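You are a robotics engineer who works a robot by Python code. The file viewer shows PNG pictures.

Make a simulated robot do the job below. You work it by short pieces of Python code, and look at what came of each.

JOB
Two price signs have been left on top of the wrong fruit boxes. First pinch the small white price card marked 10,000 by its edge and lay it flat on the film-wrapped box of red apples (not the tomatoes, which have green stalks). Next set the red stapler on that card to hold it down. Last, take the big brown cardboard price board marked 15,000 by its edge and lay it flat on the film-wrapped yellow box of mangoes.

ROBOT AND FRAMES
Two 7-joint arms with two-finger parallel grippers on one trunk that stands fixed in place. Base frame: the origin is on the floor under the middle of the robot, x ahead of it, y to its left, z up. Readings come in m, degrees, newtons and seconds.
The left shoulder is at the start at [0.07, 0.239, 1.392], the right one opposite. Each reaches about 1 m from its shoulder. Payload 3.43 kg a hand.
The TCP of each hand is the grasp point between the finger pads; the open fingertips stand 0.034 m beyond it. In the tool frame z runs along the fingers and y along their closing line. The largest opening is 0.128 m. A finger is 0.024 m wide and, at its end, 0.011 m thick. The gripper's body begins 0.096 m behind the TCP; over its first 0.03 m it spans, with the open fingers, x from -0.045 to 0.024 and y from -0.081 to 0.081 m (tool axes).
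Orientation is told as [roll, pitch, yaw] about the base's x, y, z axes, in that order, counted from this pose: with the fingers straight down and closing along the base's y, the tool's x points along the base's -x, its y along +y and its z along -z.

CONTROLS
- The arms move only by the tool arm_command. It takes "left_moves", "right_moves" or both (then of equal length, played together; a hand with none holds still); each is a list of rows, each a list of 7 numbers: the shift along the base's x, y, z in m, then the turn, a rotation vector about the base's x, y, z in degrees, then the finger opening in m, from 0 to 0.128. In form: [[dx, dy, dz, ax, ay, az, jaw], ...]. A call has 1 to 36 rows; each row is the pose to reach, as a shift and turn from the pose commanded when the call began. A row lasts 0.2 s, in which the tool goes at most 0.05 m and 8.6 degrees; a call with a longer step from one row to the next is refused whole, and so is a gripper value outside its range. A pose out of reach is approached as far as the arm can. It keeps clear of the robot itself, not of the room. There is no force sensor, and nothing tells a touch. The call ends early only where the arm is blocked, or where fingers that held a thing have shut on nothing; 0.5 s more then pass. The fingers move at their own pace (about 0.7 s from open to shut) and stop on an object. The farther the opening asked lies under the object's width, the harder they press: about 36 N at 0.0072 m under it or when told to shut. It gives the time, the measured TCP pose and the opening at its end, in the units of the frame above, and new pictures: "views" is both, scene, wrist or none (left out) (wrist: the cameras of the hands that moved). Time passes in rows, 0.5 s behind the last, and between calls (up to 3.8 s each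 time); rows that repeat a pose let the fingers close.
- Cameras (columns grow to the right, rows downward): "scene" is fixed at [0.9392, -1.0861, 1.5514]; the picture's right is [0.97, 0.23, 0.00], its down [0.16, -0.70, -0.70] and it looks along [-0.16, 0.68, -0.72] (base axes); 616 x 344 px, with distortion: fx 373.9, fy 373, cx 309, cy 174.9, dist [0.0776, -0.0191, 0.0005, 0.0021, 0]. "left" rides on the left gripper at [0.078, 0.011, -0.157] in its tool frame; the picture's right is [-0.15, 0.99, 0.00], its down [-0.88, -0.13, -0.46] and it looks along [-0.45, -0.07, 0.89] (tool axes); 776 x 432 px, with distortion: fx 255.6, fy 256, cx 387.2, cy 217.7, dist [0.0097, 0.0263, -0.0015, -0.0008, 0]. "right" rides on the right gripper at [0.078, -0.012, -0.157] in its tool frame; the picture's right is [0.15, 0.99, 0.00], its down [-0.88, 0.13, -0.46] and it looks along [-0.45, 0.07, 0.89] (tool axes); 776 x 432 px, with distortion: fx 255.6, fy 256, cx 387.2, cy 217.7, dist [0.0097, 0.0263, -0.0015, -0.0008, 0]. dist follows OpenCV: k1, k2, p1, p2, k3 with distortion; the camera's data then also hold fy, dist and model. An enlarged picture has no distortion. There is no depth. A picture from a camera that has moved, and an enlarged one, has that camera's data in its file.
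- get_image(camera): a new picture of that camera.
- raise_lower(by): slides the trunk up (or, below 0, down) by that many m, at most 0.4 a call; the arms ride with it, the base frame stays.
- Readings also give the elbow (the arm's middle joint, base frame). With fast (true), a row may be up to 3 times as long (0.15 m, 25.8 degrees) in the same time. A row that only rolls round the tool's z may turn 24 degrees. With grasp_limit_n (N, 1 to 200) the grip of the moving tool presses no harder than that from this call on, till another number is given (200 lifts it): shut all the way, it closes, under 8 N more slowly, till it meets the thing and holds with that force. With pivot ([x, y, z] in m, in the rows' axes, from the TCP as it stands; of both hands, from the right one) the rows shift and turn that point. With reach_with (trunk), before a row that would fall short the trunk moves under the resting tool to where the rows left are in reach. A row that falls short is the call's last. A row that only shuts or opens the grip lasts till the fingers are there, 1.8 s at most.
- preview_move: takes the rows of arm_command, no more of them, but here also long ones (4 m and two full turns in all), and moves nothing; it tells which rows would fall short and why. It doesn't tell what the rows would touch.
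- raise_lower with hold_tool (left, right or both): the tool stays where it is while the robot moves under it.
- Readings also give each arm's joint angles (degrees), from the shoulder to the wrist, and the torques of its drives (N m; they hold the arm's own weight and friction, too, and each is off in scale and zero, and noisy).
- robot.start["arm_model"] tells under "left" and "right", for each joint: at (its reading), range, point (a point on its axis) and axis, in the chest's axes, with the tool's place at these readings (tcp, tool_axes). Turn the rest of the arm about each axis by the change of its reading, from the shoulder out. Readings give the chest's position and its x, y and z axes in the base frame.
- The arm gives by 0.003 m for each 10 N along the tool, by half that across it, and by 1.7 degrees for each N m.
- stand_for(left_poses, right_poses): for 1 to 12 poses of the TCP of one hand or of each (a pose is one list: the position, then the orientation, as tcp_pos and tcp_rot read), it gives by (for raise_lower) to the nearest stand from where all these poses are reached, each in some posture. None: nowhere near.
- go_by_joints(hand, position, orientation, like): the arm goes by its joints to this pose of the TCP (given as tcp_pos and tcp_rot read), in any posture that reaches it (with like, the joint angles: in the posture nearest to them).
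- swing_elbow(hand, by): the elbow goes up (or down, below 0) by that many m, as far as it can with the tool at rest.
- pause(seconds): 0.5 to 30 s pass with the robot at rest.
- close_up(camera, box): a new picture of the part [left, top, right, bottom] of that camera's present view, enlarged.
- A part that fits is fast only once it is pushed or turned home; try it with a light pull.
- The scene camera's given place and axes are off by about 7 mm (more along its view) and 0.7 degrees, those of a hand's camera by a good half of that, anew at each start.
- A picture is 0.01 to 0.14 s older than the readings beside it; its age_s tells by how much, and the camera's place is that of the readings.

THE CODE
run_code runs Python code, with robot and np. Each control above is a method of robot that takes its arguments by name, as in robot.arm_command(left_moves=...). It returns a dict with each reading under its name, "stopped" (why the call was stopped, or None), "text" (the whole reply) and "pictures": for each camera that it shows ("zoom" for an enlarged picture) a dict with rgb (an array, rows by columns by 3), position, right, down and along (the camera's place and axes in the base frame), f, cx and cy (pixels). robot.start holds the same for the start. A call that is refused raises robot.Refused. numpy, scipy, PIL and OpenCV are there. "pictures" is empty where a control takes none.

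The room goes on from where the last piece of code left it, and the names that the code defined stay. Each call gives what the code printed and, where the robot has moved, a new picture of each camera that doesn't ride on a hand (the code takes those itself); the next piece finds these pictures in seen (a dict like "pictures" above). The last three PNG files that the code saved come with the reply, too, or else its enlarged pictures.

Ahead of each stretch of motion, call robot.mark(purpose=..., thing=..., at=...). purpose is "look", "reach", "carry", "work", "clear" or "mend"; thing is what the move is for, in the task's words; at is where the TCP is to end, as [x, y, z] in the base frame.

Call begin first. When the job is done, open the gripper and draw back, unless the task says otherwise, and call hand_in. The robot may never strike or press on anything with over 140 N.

Request:
begin()

```text
The code runs in /workdir/runs/start0.
time: 0.0
left_tcp_pos: [0.7149, -0.024, 1.0209]
left_tcp_rot: [0.1, 0.0, 0.0]
left_opening: 0.1278
left_joint angles: [65.8, 0.0, -61.3, 57.0, 53.9, -98.1, 48.0]
left_joint torques: [25.75, -0.5, 5.99, 5.84, 0.28, -0.48, 0.17]
left_elbow: [0.4672, 0.2111, 1.2312]
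right_tcp_pos: [0.4111, -0.5835, 1.0253]
right_tcp_rot: [0.0, 0.1, -0.1]
right_opening: 0.1283
right_joint angles: [-22.3, 89.6, 2.1, 110.6, 82.1, -71.2, 21.9]
right_joint torques: [6.31, 26.68, 12.94, 1.41, 0.17, -0.03, -0.09]
right_elbow: [0.1011, -0.6692, 1.3774]
trunk travel left (down, up): [-0.872, 0.068]
chest position: [0.0038, -0.0034, 1.3915]
chest axes: [[1.0, -0.0002, -0.0036], [0.0002, 1.0, 0.0024], [0.0036, -0.0024, 1.0]]
at 0 s; pictures: scene
```

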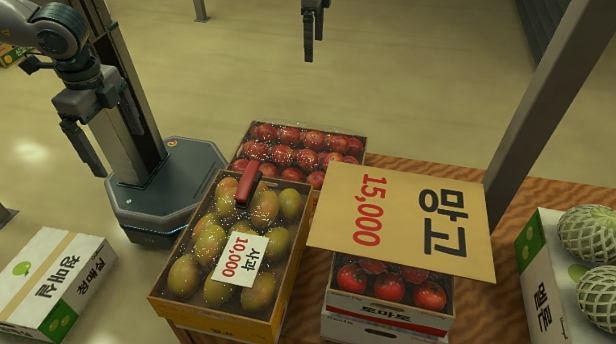

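```python
from PIL import Image
import cv2
print(robot.start.keys())
print(robot.start['arm_model'])
def show(p,name): Image.fromarray(p['rgb']).save(name)
S=robot.get_image(camera='scene')['pictures']['scene']
print({k:v for k,v in S.items() if k!='rgb'})
L0=robot.get_image(camera='left')['pictures']['left']
R0=robot.get_image(camera='right')['pictures']['right']
print({k:v for k,v in L0.items() if k!='rgb'})
Z1=robot.close_up(camera='scene',box=[130,110,380,344])['pictures']['zoom']
print({k:v for k,v in Z1.items() if k!='rgb'},Z1['rgb'].shape)
show(L0,'l.png');show(R0,'r.png');show(Z1,'z.png')
```

```text
dict_keys(['stopped', 'text', 'time', 'left_tcp_pos', 'left_tcp_rot', 'left_opening', 'left_joint angles', 'left_joint torques', 'left_elbow', 'right_tcp_pos', 'right_tcp_rot', 'right_opening', 'right_joint angles', 'right_joint torques', 'right_elbow', 'trunk travel left (down, up)', 'chest position', 'chest axes', 'pictures', 'arm_model'])
{'left': {'at': [65.78, -0.01, -61.29, 56.99, 53.87, -98.14, 48.03], 'range': [[-66.0, 170.0], [-23.0, 147.0], [-147.0, 147.0], [2.0, 144.0], [-164.0, 164.0], [-115.0, 115.0], [-172.0, 172.0]], 'point': [[0.065, 0.1666, 0.0002], [0.065, 0.2428, 0.0], [0.1824, 0.2426, -0.0523], [0.4627, 0.2137, -0.1599], [0.5554, 0.15, -0.163], [0.7068, -0.0183, -0.1291], [0.7072, -0.0185, -0.1841]], 'axis': [[0.0, -1.0, 0.0024], [0.407, 0.0022, 0.9134], [-0.9134, 0.0011, 0.407], [-0.357, -0.4822, -0.8], [-0.6614, 0.7353, -0.148], [-0.7433, -0.669, -0.0021], [-0.0059, 0.0035, 1.0]], 'slides': [False, False, False, False, False, False, False], 'tcp': [0.7082, -0.0191, -0.3651], 'tool_axes': [[-1.0, -0.0004, -0.0059], [-0.0004, 1.0, -0.0035], [0.0059, -0.0035, -1.0]]}, 'right': {'at': [-22.31, 89.58, 2.12, 110.58, 82.1, -71.22, 21.86], 'range': [[-66.0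, 170.0], [-23.0, 147.0], [-147.0, 147.0], [2.0, 144.0], [-164.0, 164.0], [-115.0, 115.0], [-172.0, 172.0]], 'point': [[0.065, -0.16, 0.001], [0.065, -0.2361, 0.0012], [0.0646, -0.3646, 0.0006], [0.0945, -0.6645, -0.0119], [0.2, -0.6574, -0.0502], [0.4016, -0.5771, -0.1231], [0.402, -0.5774, -0.1781]], 'axis': [[0.0, -1.0, 0.0024], [-0.9265, 0.0009, 0.3762], [-0.0028, -1.0, -0.0044], [0.3417, -0.0051, 0.9398], [0.8808, 0.3504, -0.3183], [0.3716, -0.9284, 0.0061], [0.0058, -0.0043, -1.0]], 'slides': [False, False, False, False, False, False, False], 'tcp': [0.403, -0.5782, -0.3591], 'tool_axes': [[-1.0, 0.0007, -0.0058], [0.0008, 1.0, -0.0043], [0.0058, -0.0043, -1.0]]}}
{'position': array([ 0.9392, -1.0861,  1.5514]), 'right': array([0.9734, 0.2292, 0.    ]), 'down': array([ 0.1644, -0.6983, -0.6967]), 'along': array([-0.1597,  0.6781, -0.7174]), 'f': 373.9, 'cx': 309.0, 'cy': 174.9, 'fy': 373.0, 'dist': array([ 0.0776, -0.0191,  0.0005,  0.0021,  0.    ]), 'model': 'radial', 'age_s': 0.098}
{'position': array([ 0.639 , -0.0144,  1.1789]), 'right': array([0.1452, 0.9895, 0.001 ]), 'down': array([ 0.8815, -0.1298,  0.454 ]), 'along': array([ 0.4493, -0.0651, -0.891 ]), 'f': 255.6, 'cx': 387.2, 'cy': 217.7, 'fy': 256.0, 'dist': array([ 0.0097,  0.0263, -0.0015, -0.0008,  0.    ]), 'model': 'radial', 'age_s': 0.036}
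{'position': array([ 0.9392, -1.0861,  1.5514]), 'right': array([0.9734, 0.2292, 0.    ]), 'down': array([ 0.1644, -0.6983, -0.6967]), 'along': array([-0.1597,  0.6781, -0.7174]), 'f': 559.1, 'cx': 387.0, 'cy': 97.0, 'age_s': 0.098} (346, 616, 3)
at 0 s; pictures: l.png, r.png, z.png
```

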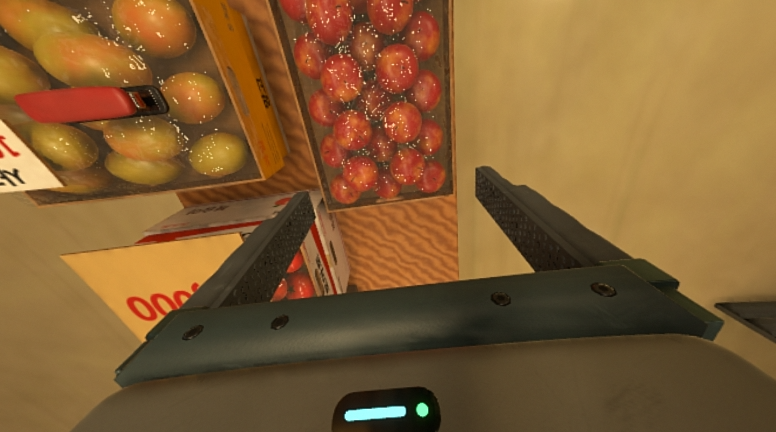

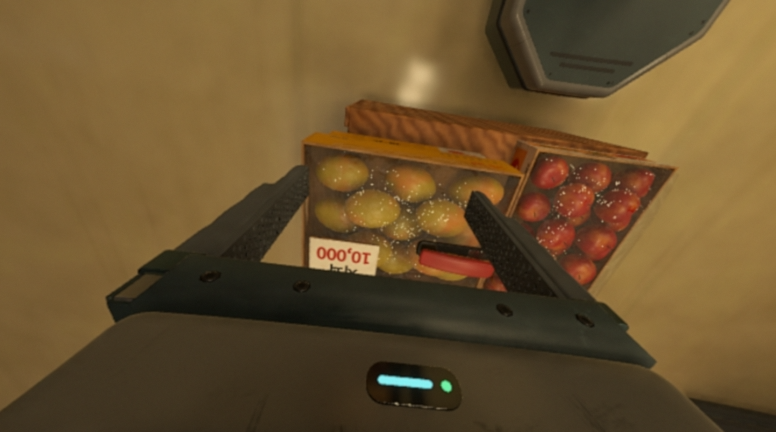

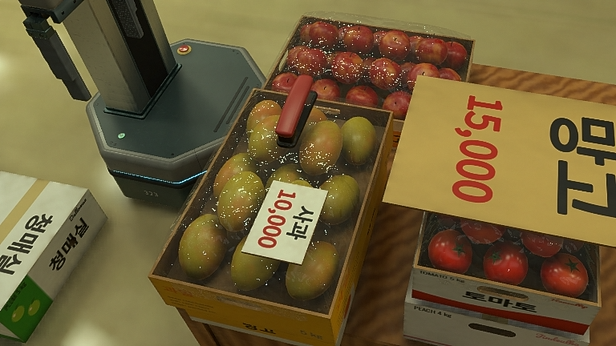

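```python
def zoom(cam,box,name=None,scale=2):
    p=robot.close_up(camera=cam,box=box)['pictures']['zoom']
    if name:
        im=Image.fromarray(p['rgb']); im=im.resize((im.width*scale,im.height*scale),Image.LANCZOS); im.save(name)
    return p
Zc=zoom('scene',[180,215,310,295],'a.png')
Zs=zoom('scene',[195,145,315,215],'b.png')
Zb=zoom('scene',[290,145,510,300],'c.png')
for p in (Zc,Zs,Zb): print(p['rgb'].shape,p['f'],p['cx'],p['cy'])
```

```text
(346, 616, 3) 1627.7 584.5 -173.5
(346, 616, 3) 1847.8 573.2 148.0
(346, 616, 3) 839.7 108.7 67.2
at 0 s; pictures: a.png, b.png, c.png
```

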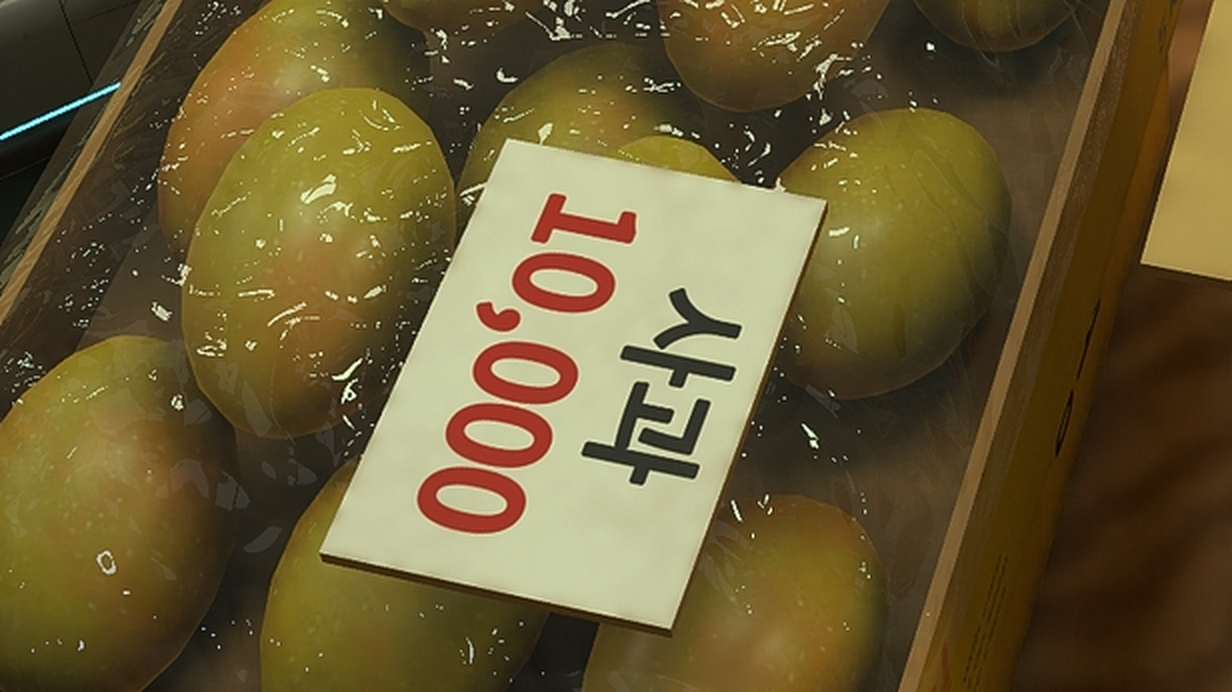

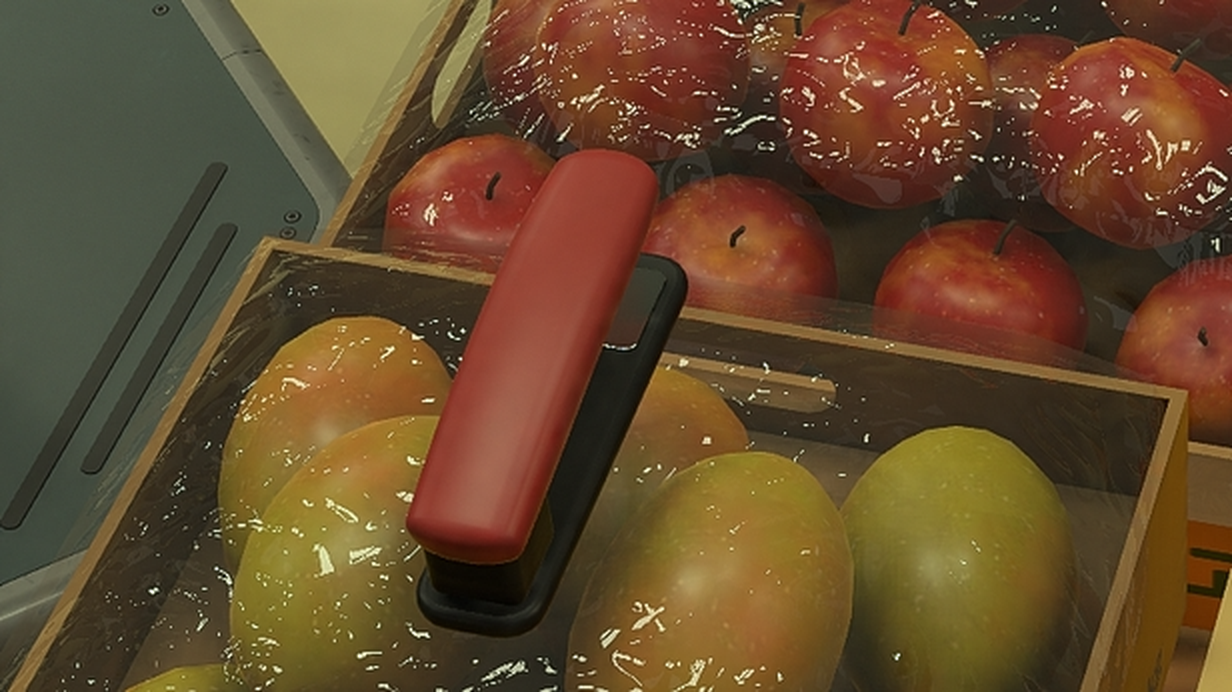

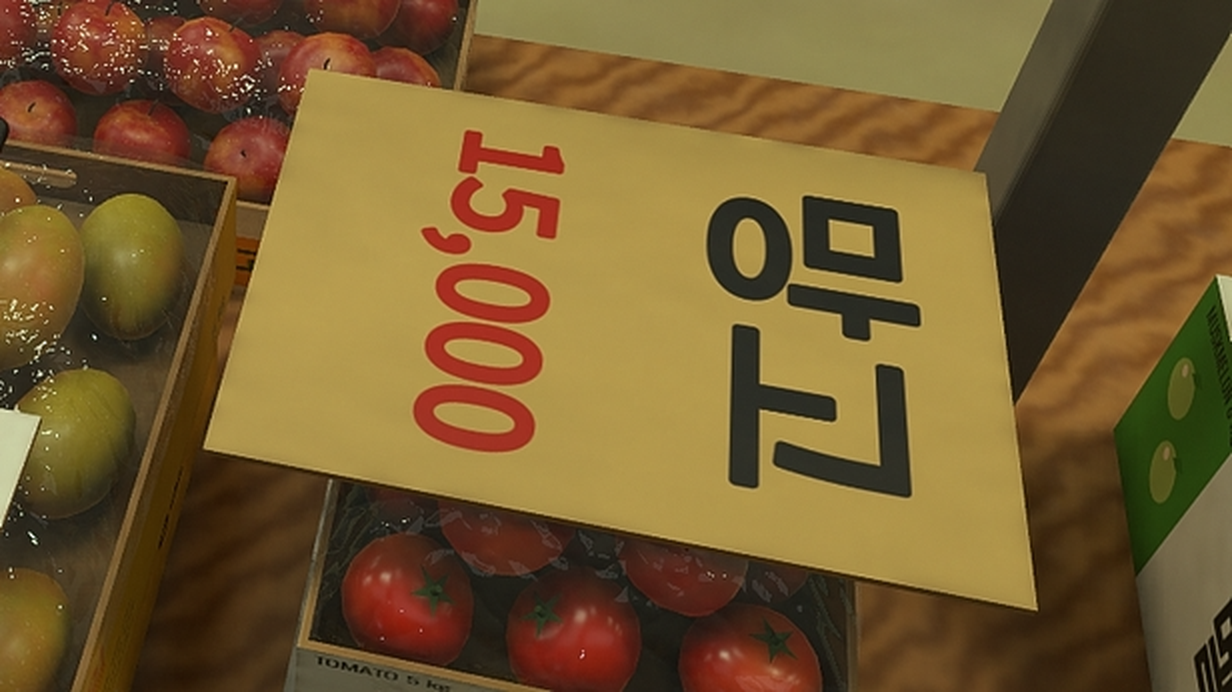

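```python
ZR1=zoom('right',[290,180,520,310],'a.png')
ZL1=zoom('left',[0,60,300,230],'b.png')
ZL2=zoom('left',[40,170,360,350],'c.png')
for p in (ZR1,ZL1,ZL2): print(p['rgb'].shape,p['f'],p['cx'],p['cy'],p['position'])
```

```text
(436, 776, 3) 859.1 328.3 126.3 [ 0.332  -0.5946  1.1835]
(436, 776, 3) 665.2 953.0 404.0 [ 0.639  -0.0144  1.1789]
(436, 776, 3) 621.3 809.9 115.6 [ 0.639  -0.0144  1.1789]
at 0 s; pictures: a.png, b.png, c.png
```

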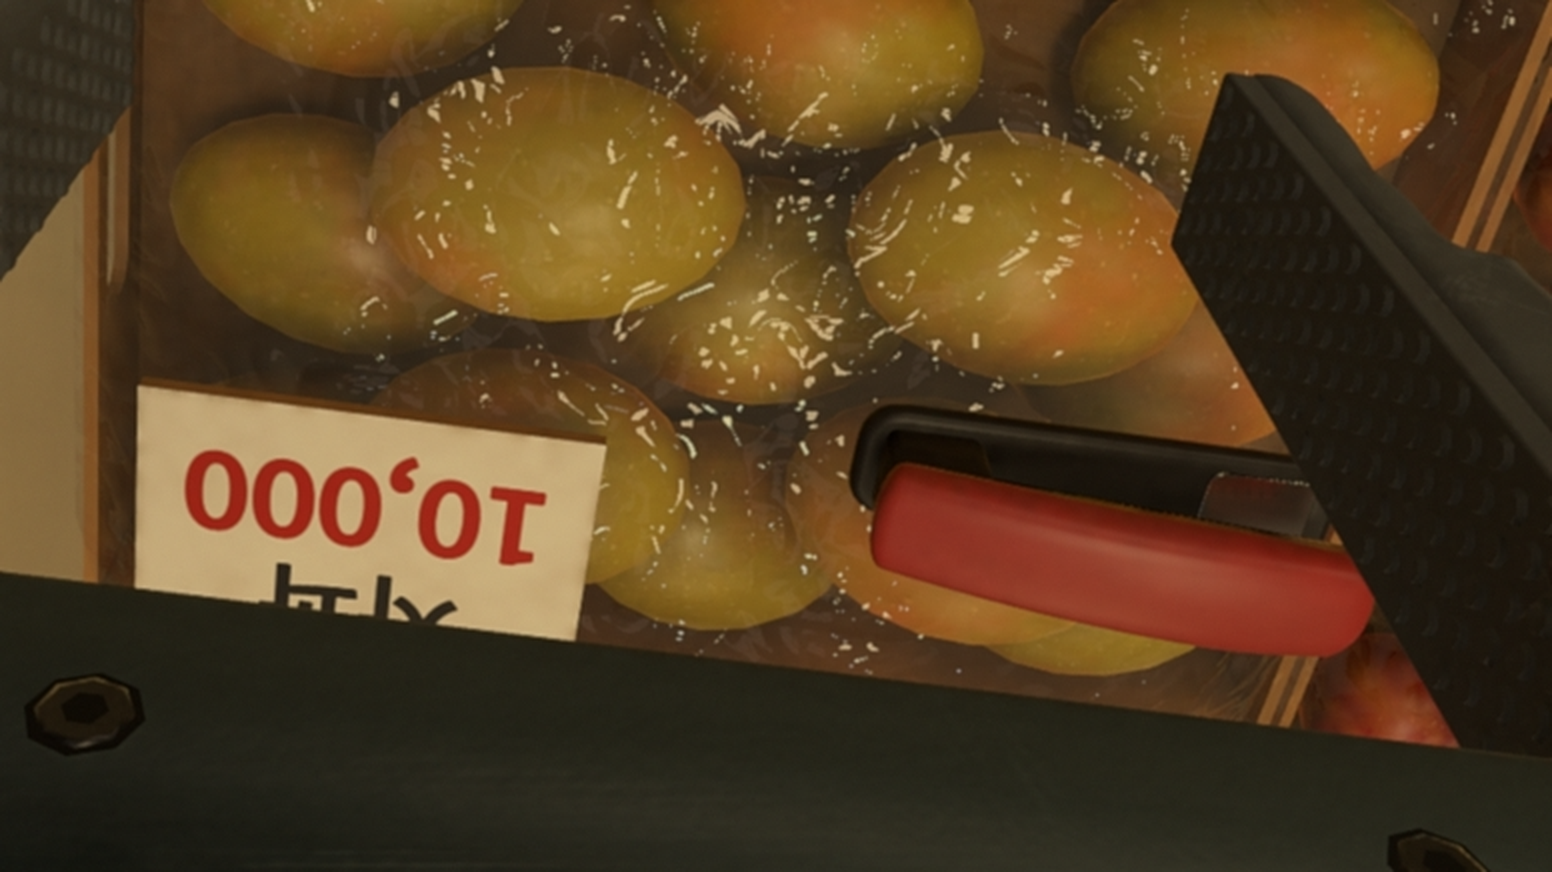

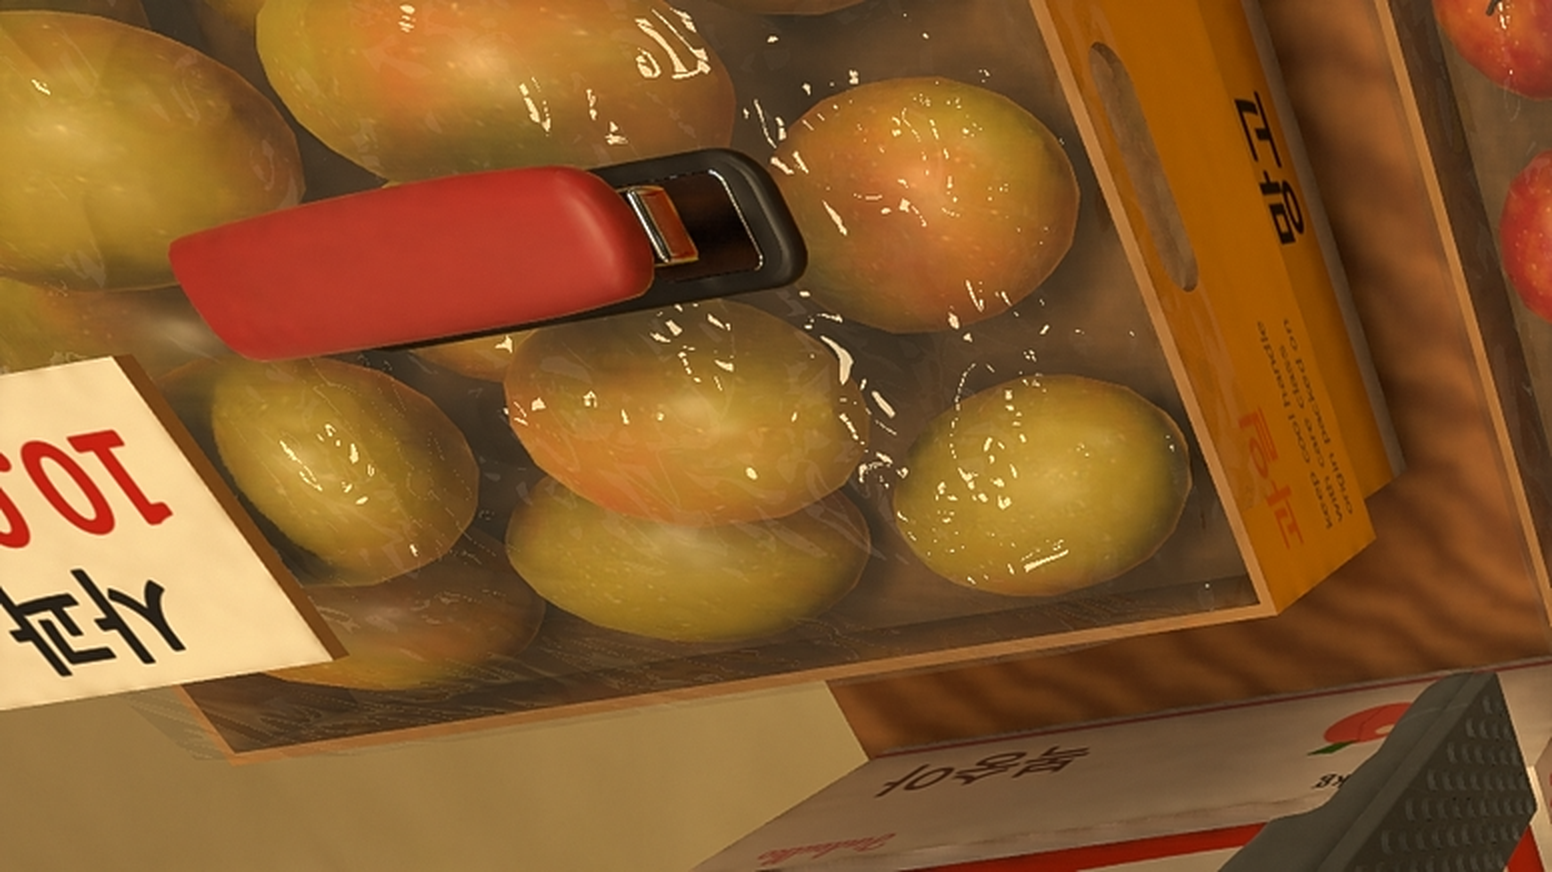

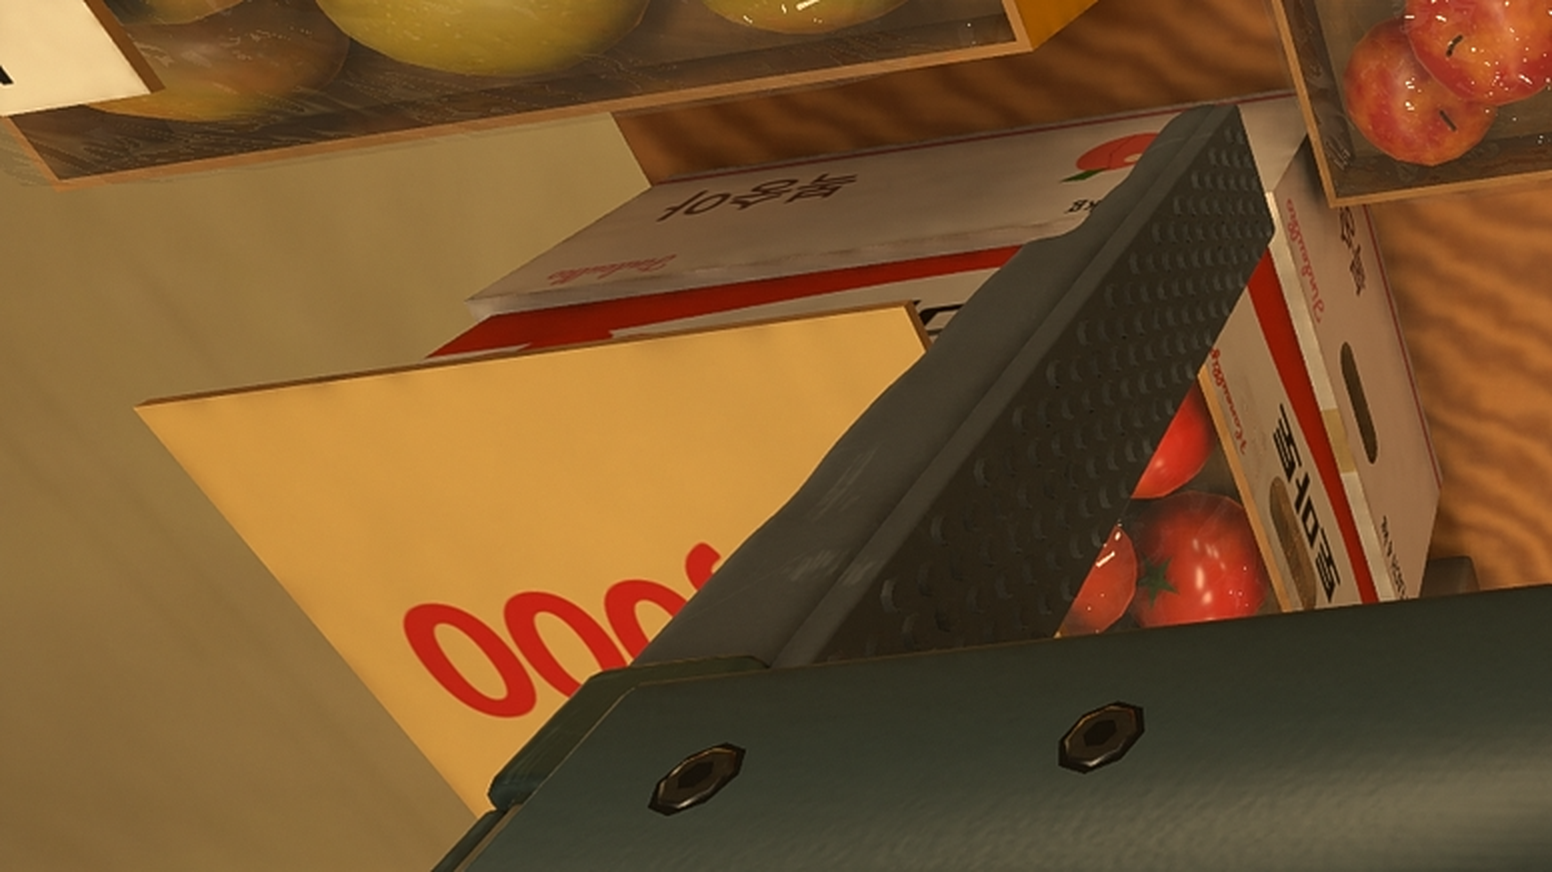

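```python
np.set_printoptions(precision=4,suppress=True,linewidth=150)
def ray(p,uv,s=1):
    u,v=uv
    if s!=1: u=(u+.5)/s-.5; v=(v+.5)/s-.5
    if 'dist' in p:
        K=np.array([[p['f'],0,p['cx']],[0,p.get('fy',p['f']),p['cy']],[0,0,1]])
        x,y=cv2.undistortPoints(np.array([[[u,v]]],float),K,np.array(p['dist']))[0,0]
    else: x=(u-p['cx'])/p['f']; y=(v-p['cy'])/p['f']
    d=x*p['right']+y*p['down']+p['along']
    return np.array(p['position']),d/np.linalg.norm(d)
def tri(*rs):
    A=np.zeros((3,3));b=np.zeros(3)
    for o,d in rs:
        M=np.eye(3)-np.outer(d,d);A+=M;b+=M@o
    X=np.linalg.solve(A,b)
    return X,np.array([np.linalg.norm(np.cross(X-o,d)) for o,d in rs])
def onz(r,z):
    o,d=r; return o+d*(z-o[2])/d[2]
def proj(p,X):
    X=np.atleast_2d(X)-p['position']
    c=np.stack([X@p['right'],X@p['down'],X@p['along']],1)
    K=np.array([[p['f'],0,p['cx']],[0,p.get('fy',p['f']),p['cy']],[0,0,1]])
    return cv2.projectPoints(c,np.zeros(3),np.zeros(3),K,np.array(p.get('dist',np.zeros(5))))[0][:,0]
print('card -x+y',tri(ray(Zc,(506,139),2),ray(ZR1,(605,444),2),ray(ZL1,(114,356),2)))
print('card -x-y',tri(ray(Zc,(320,552),2),ray(ZR1,(138,385),2)))
print('card +x+y',tri(ray(Zc,(826,200),2),ray(ZL1,(333,659),2)))
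print('board -x-y',tri(ray(Zb,(203,446),2),ray(ZL2,(135,407),2)))
print('board -x+y',tri(ray(Zb,(310,69),2),ray(ZL2,(905,306),2)))
print('mango +x+y',tri(ray(Zs,(1187,389),2),ray(ZL1,(1277,614),2)))
print('mango +x-y',tri(ray(Z1,(331,317)),ray(ZL1,(231,765),2)))
print('mango -x-y',tri(ray(Z1,(149,275)),ray(R0,(304,142))))
print('mango -x+y',tri(ray(Zs,(264,237),2),ray(R0,(523,176))))
print('apple +x+y',tri(ray(Z1,(474,40)),ray(L0,(455,195))))
print('apple -x+y',tri(ray(Z1,(303,15)),ray(R0,(676,168))))
```

```text
card -x+y (array([ 0.6165, -0.5695,  0.7494]), array([0.0035, 0.0021, 0.0036]))
card -x-y (array([ 0.6149, -0.7084,  0.7479]), array([0.0021, 0.0021]))
card +x+y (array([ 0.717 , -0.5703,  0.7504]), array([0.0033, 0.0033]))
board -x-y (array([ 0.8198, -0.5982,  0.7976]), array([0.0035, 0.0035]))
board -x+y (array([ 0.8196, -0.2989,  0.7971]), array([0.0041, 0.0041]))
mango +x+y (array([ 0.7689, -0.2889,  0.6696]), array([0.004, 0.004]))
mango +x-y (array([ 0.7702, -0.7477,  0.6705]), array([0.0021, 0.0021]))
mango -x-y (array([ 0.4489, -0.7449,  0.6641]), array([0.0038, 0.0038]))
mango -x+y (array([ 0.4503, -0.2976,  0.6772]), array([0.0023, 0.0023]))
apple +x+y (array([0.9053, 0.1213, 0.5614]), array([0.0055, 0.0055]))
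apple -x+y (array([0.4121, 0.106 , 0.5693]), array([0.0007, 0.0007]))
at 0 s; pictures: none, as the robot has not moved
```

```python
Za=zoom('scene',[215,105,385,200],'a.png')
ZL3=zoom('left',[200,0,560,220],'b.png')
ZR2=zoom('right',[440,120,720,300],'c.png')
```

```text
at 0 s; pictures: a.png, b.png, c.png
```

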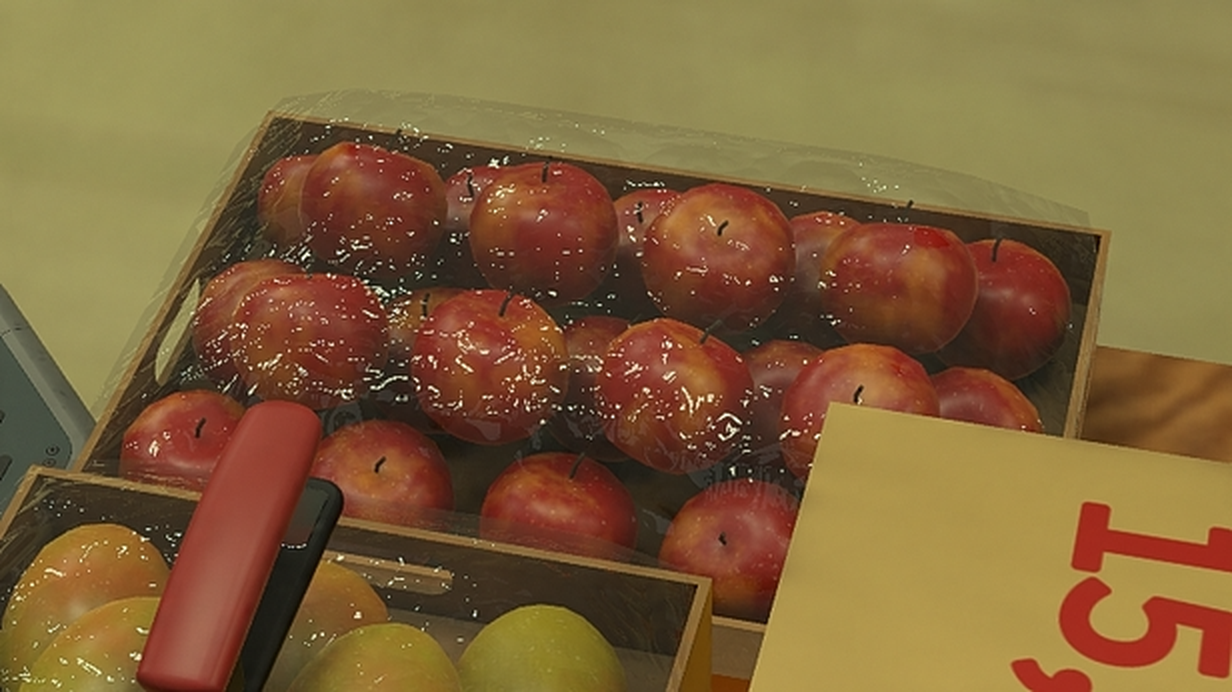

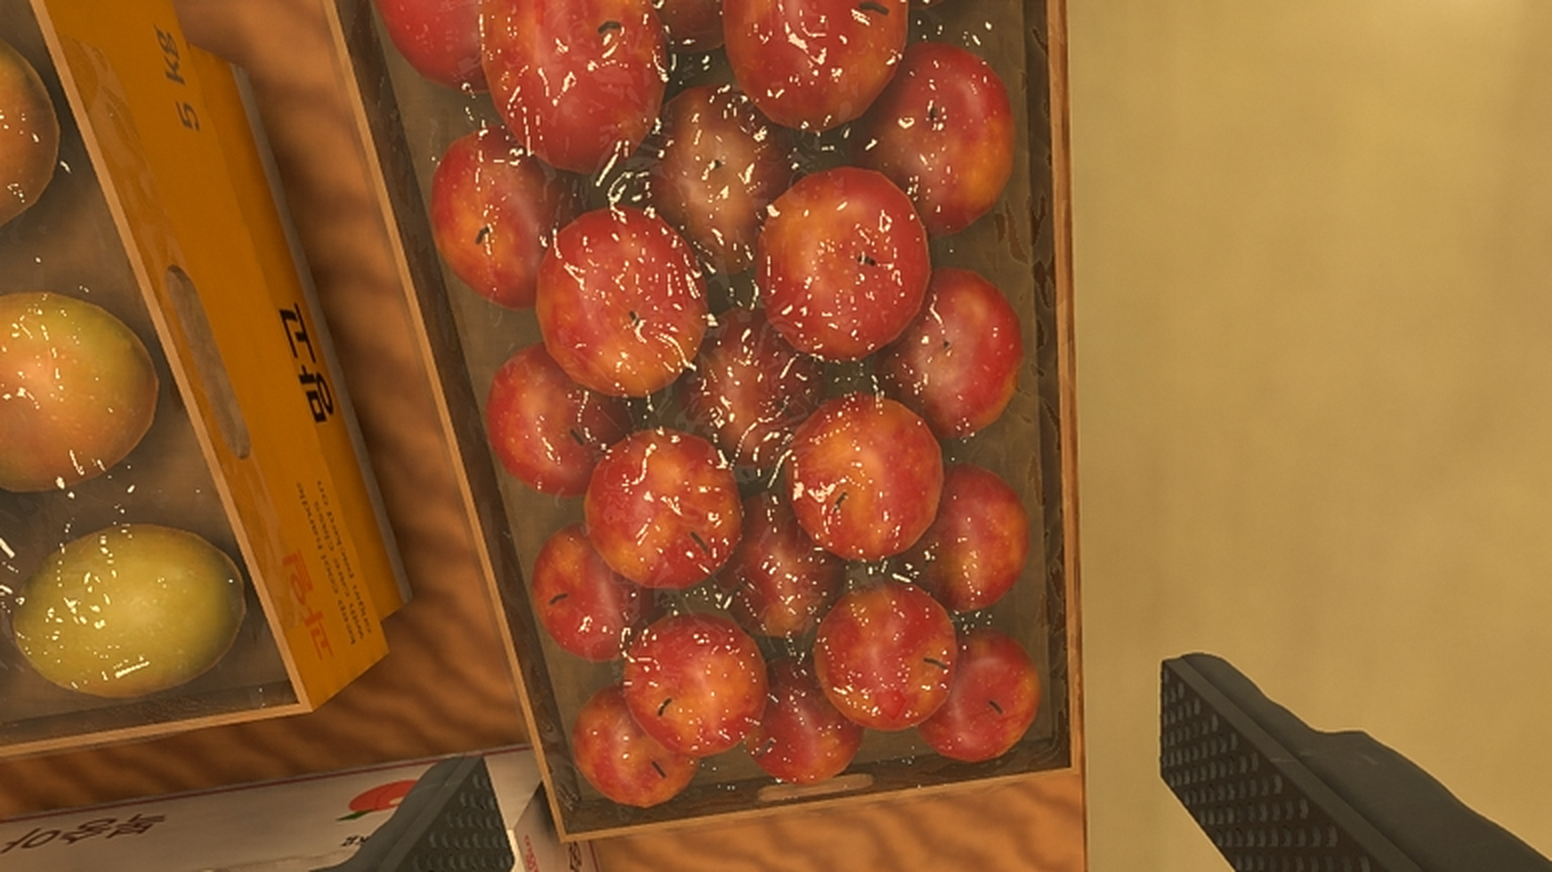

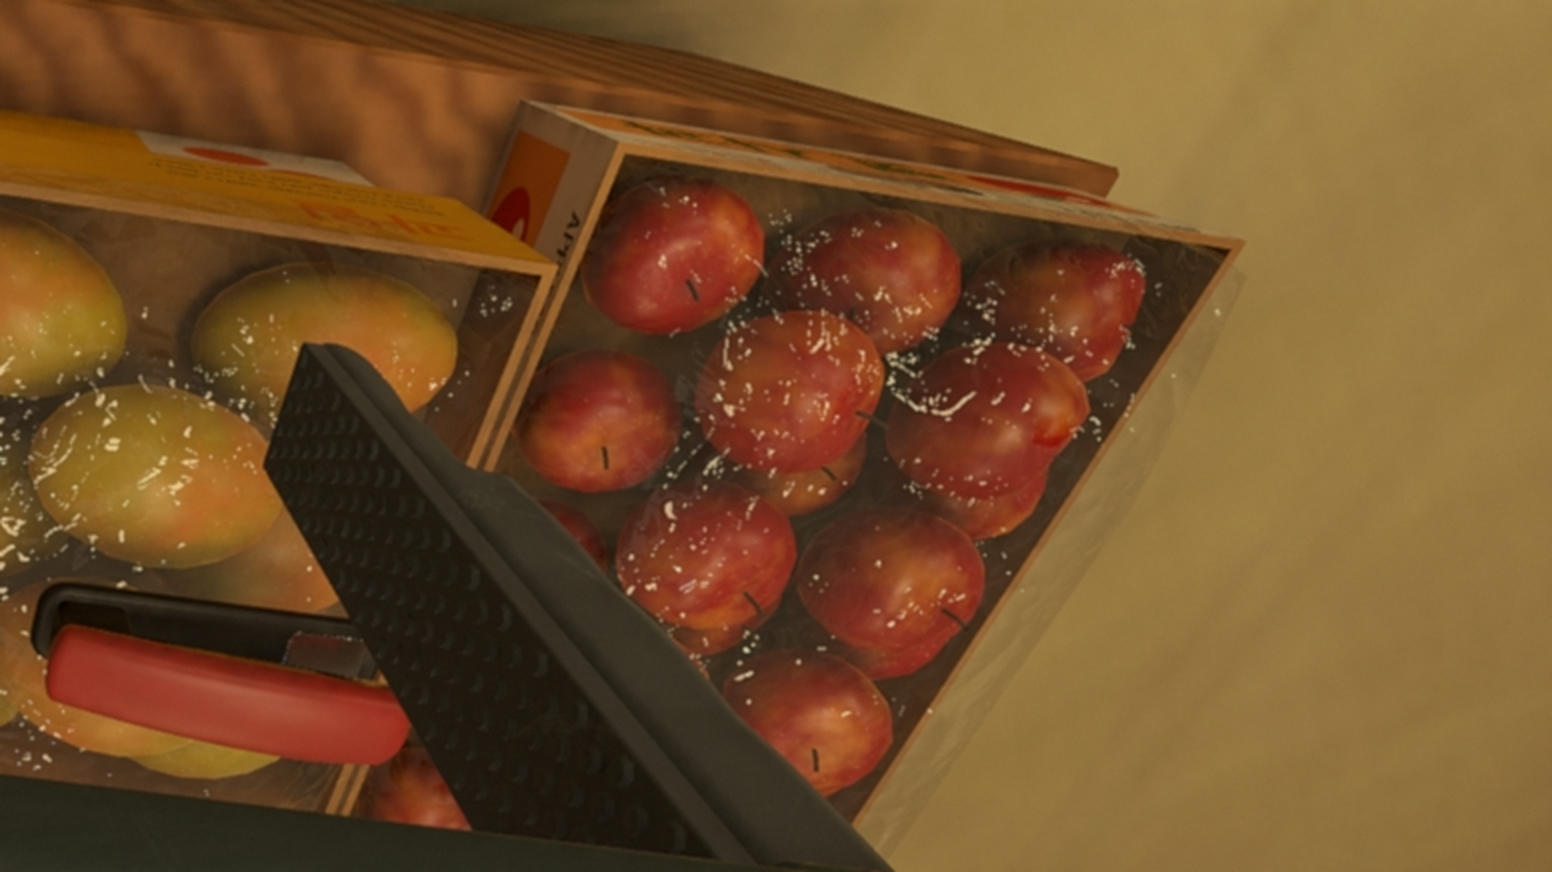

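```python
from scipy.optimize import least_squares
from scipy.spatial.transform import Rotation as Rot
obs={
'c_mp':[('S',Zc,(506,139),2),('R',ZR1,(605,444),2),('L',ZL1,(114,356),2)],
'c_mm':[('S',Zc,(320,552),2),('R',ZR1,(138,385),2)],
'c_pp':[('S',Zc,(826,200),2),('L',ZL1,(333,659),2)],
'b_mm':[('S',Zb,(203,446),2),('L',ZL2,(135,407),2)],
'b_mp':[('S',Zb,(310,69),2),('L',ZL2,(905,306),2)],
'm_pp':[('S',Zs,(1187,389),2),('L',ZL1,(1277,614),2)],
'm_pm':[('S',Z1,(331,317),1),('L',ZL1,(231,765),2)],
'm_mp':[('S',Zs,(264,237),2),('R',ZR2,(556,265),2)],
'a_pp':[('S',Za,(1110,231),2),('L',ZL3,(1081,773),2)],
'a_mp':[('S',Za,(270,110),2),('R',ZR2,(1245,241),2)],
'A2b':[('S',Za,(545,180),2),('L',ZL3,(860,260),2),('R',ZR2,(943,610),2)],
'A2t':[('S',Za,(549,158),2),('L',ZL3,(876,262),2),('R',ZR2,(968,627),2)],
'A3b':[('S',Za,(720,233),2),('L',ZL3,(845,495),2)],
'A4t':[('S',Za,(911,203),2),('L',ZL3,(947,666),2)],
'B2b':[('S',Za,(503,315),2),('L',ZL3,(633,316),2),('R',ZR2,(746,594),2)],
'B3b':[('S',Za,(702,342),2),('L',ZL3,(694,534),2),('R',ZR2,(816,749),2)],
'B4b':[('S',Za,(857,402),2),('L',ZL3,(668,700),2)],
'B4t':[('S',Za,(861,386),2),('L',ZL3,(660,714),2)],
}
for k,v in obs.items(): print(k,tri(*[ray(p,uv,s) for _,p,uv,s in v]))
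ZR3=zoom('right',[280,90,440,180],'a.png')
Zm=zoom('scene',[135,250,305,344],'b.png')
Zt=zoom('scene',[305,245,480,344],'c.png')
```

```text
c_mp (array([ 0.6165, -0.5695,  0.7494]), array([0.0035, 0.0021, 0.0036]))
c_mm (array([ 0.6149, -0.7084,  0.7479]), array([0.0021, 0.0021]))
c_pp (array([ 0.717 , -0.5703,  0.7504]), array([0.0033, 0.0033]))
b_mm (array([ 0.8198, -0.5982,  0.7976]), array([0.0035, 0.0035]))
b_mp (array([ 0.8196, -0.2989,  0.7971]), array([0.0041, 0.0041]))
m_pp (array([ 0.7689, -0.2889,  0.6696]), array([0.004, 0.004]))
m_pm (array([ 0.7702, -0.7477,  0.6705]), array([0.0021, 0.0021]))
m_mp (array([ 0.448 , -0.2935,  0.6729]), array([0.0025, 0.0025]))
a_pp (array([0.9076, 0.1233, 0.561 ]), array([0.0052, 0.0052]))
a_mp (array([0.4093, 0.1094, 0.5687]), array([0.0023, 0.0023]))
A2b (array([0.6095, 0.0146, 0.626 ]), array([0.005 , 0.0038, 0.0014]))
A2t (array([0.6114, 0.0207, 0.6372]), array([0.0059, 0.0044, 0.0018]))
A3b (array([ 0.71  , -0.0049,  0.6241]), array([0.0046, 0.0046]))
A4t (array([0.8044, 0.0381, 0.629 ]), array([0.005, 0.005]))
B2b (array([ 0.6164, -0.0937,  0.6247]), array([0.0047, 0.0038, 0.0013]))
B3b (array([ 0.7071, -0.0693,  0.64  ]), array([0.0283, 0.0169, 0.0392]))
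B4b (array([ 0.8036, -0.1156,  0.6244]), array([0.0039, 0.0039]))
B4t (array([ 0.8059, -0.119 ,  0.639 ]), array([0.0043, 0.0043]))
at 0 s; pictures: a.png, b.png, c.png
```

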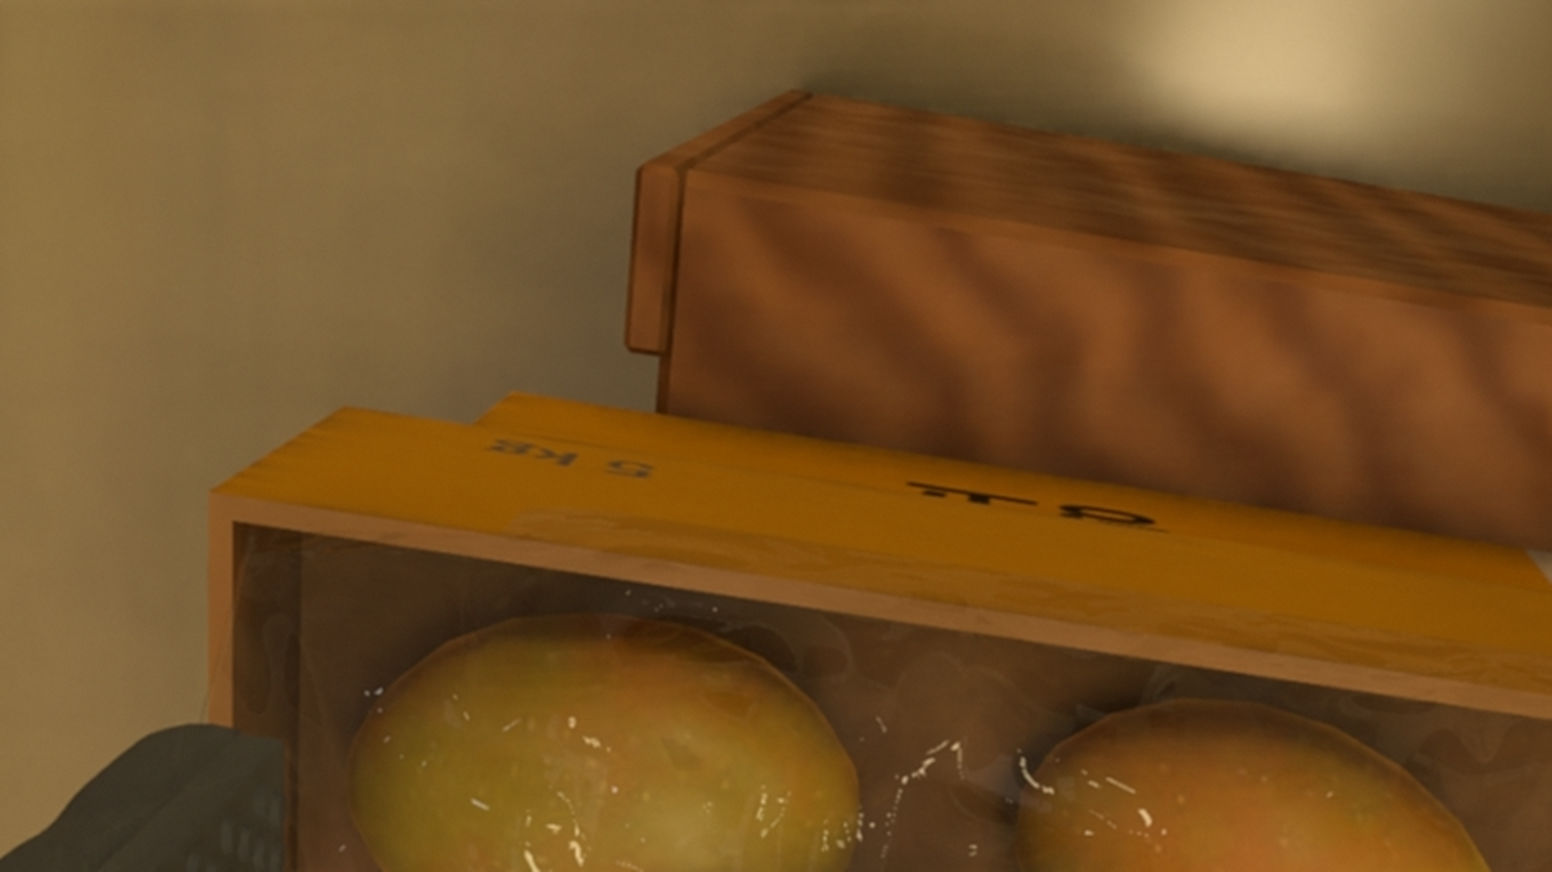

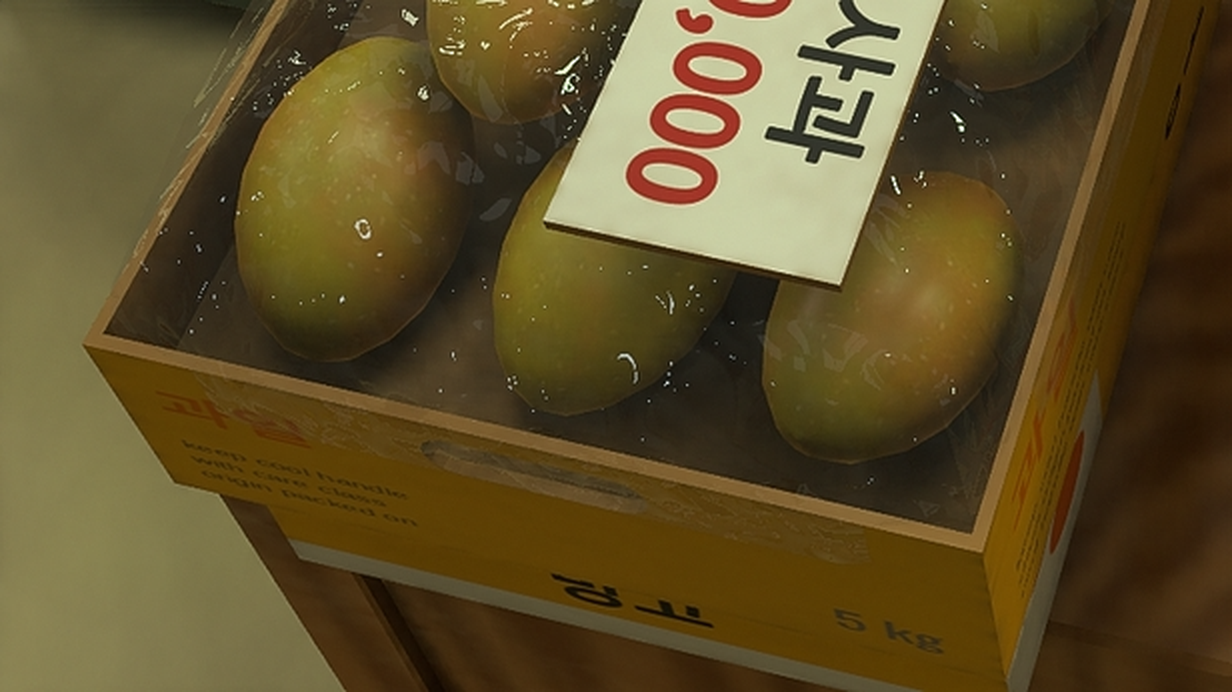

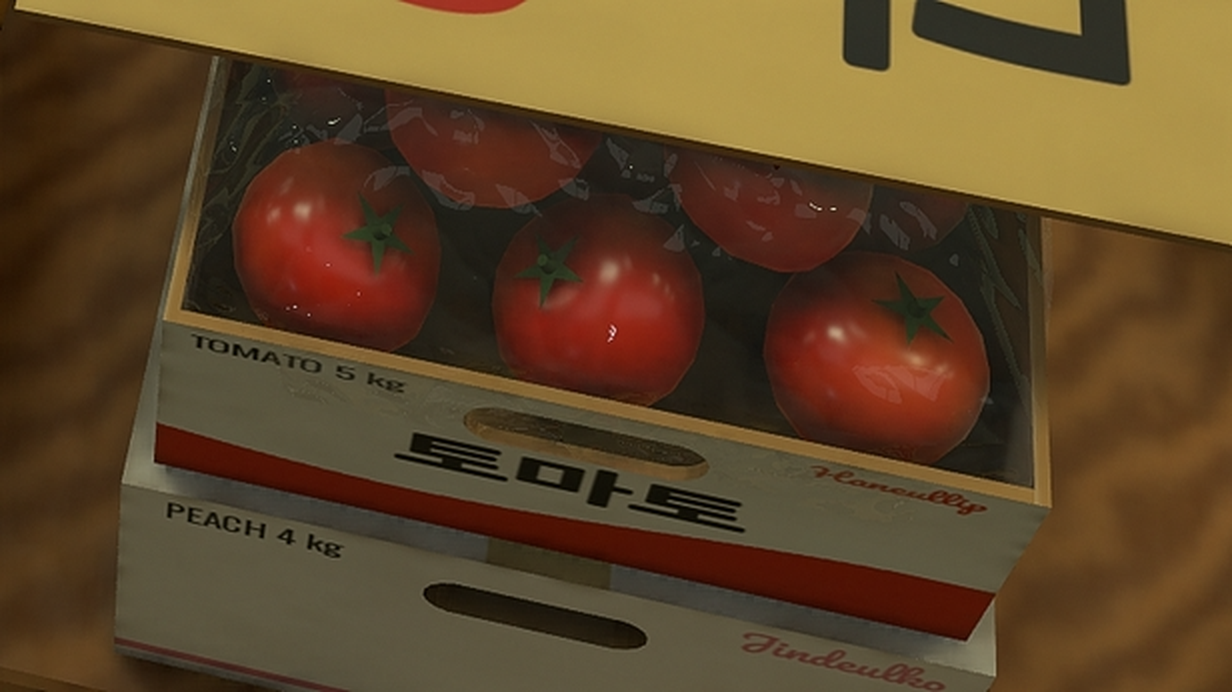

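```python
Zfl=zoom('scene',[260,10,362,68],'a.png')
Zfr=zoom('scene',[40,125,142,183],'b.png')
ZR4=zoom('right',[270,130,520,270],'c.png')
def Rof(rpy):
    return Rot.from_euler('xyz',rpy,degrees=True).as_matrix()@np.diag([-1,1,-1])
st=robot.start
for h,ps in (('left',[Zfl,ZL3]),('right',[Zfr,ZR4])):
    R=Rof(st[h+'_tcp_rot']);P=np.array(st[h+'_tcp_pos'])
    tips=np.array([[x,y,0.034] for y in(-.064,.064) for x in (.012,-.012)])
    for p in ps: print(h,(proj(p,P+tips@R.T)*2+.5).round(0).tolist())
```

```text
left [[588.0, 594.0], [683.0, 606.0], [699.0, 357.0], [788.0, 366.0]]
left [[480.0, 754.0], [513.0, 862.0], [1136.0, 662.0], [1136.0, 779.0]]
right [[746.0, 569.0], [868.0, 592.0], [1142.0, 109.0], [1254.0, 128.0]]
right [[224.0, 265.0], [223.0, 441.0], [1222.0, 407.0], [1171.0, 569.0]]
at 0 s; pictures: a.png, b.png, c.png
```

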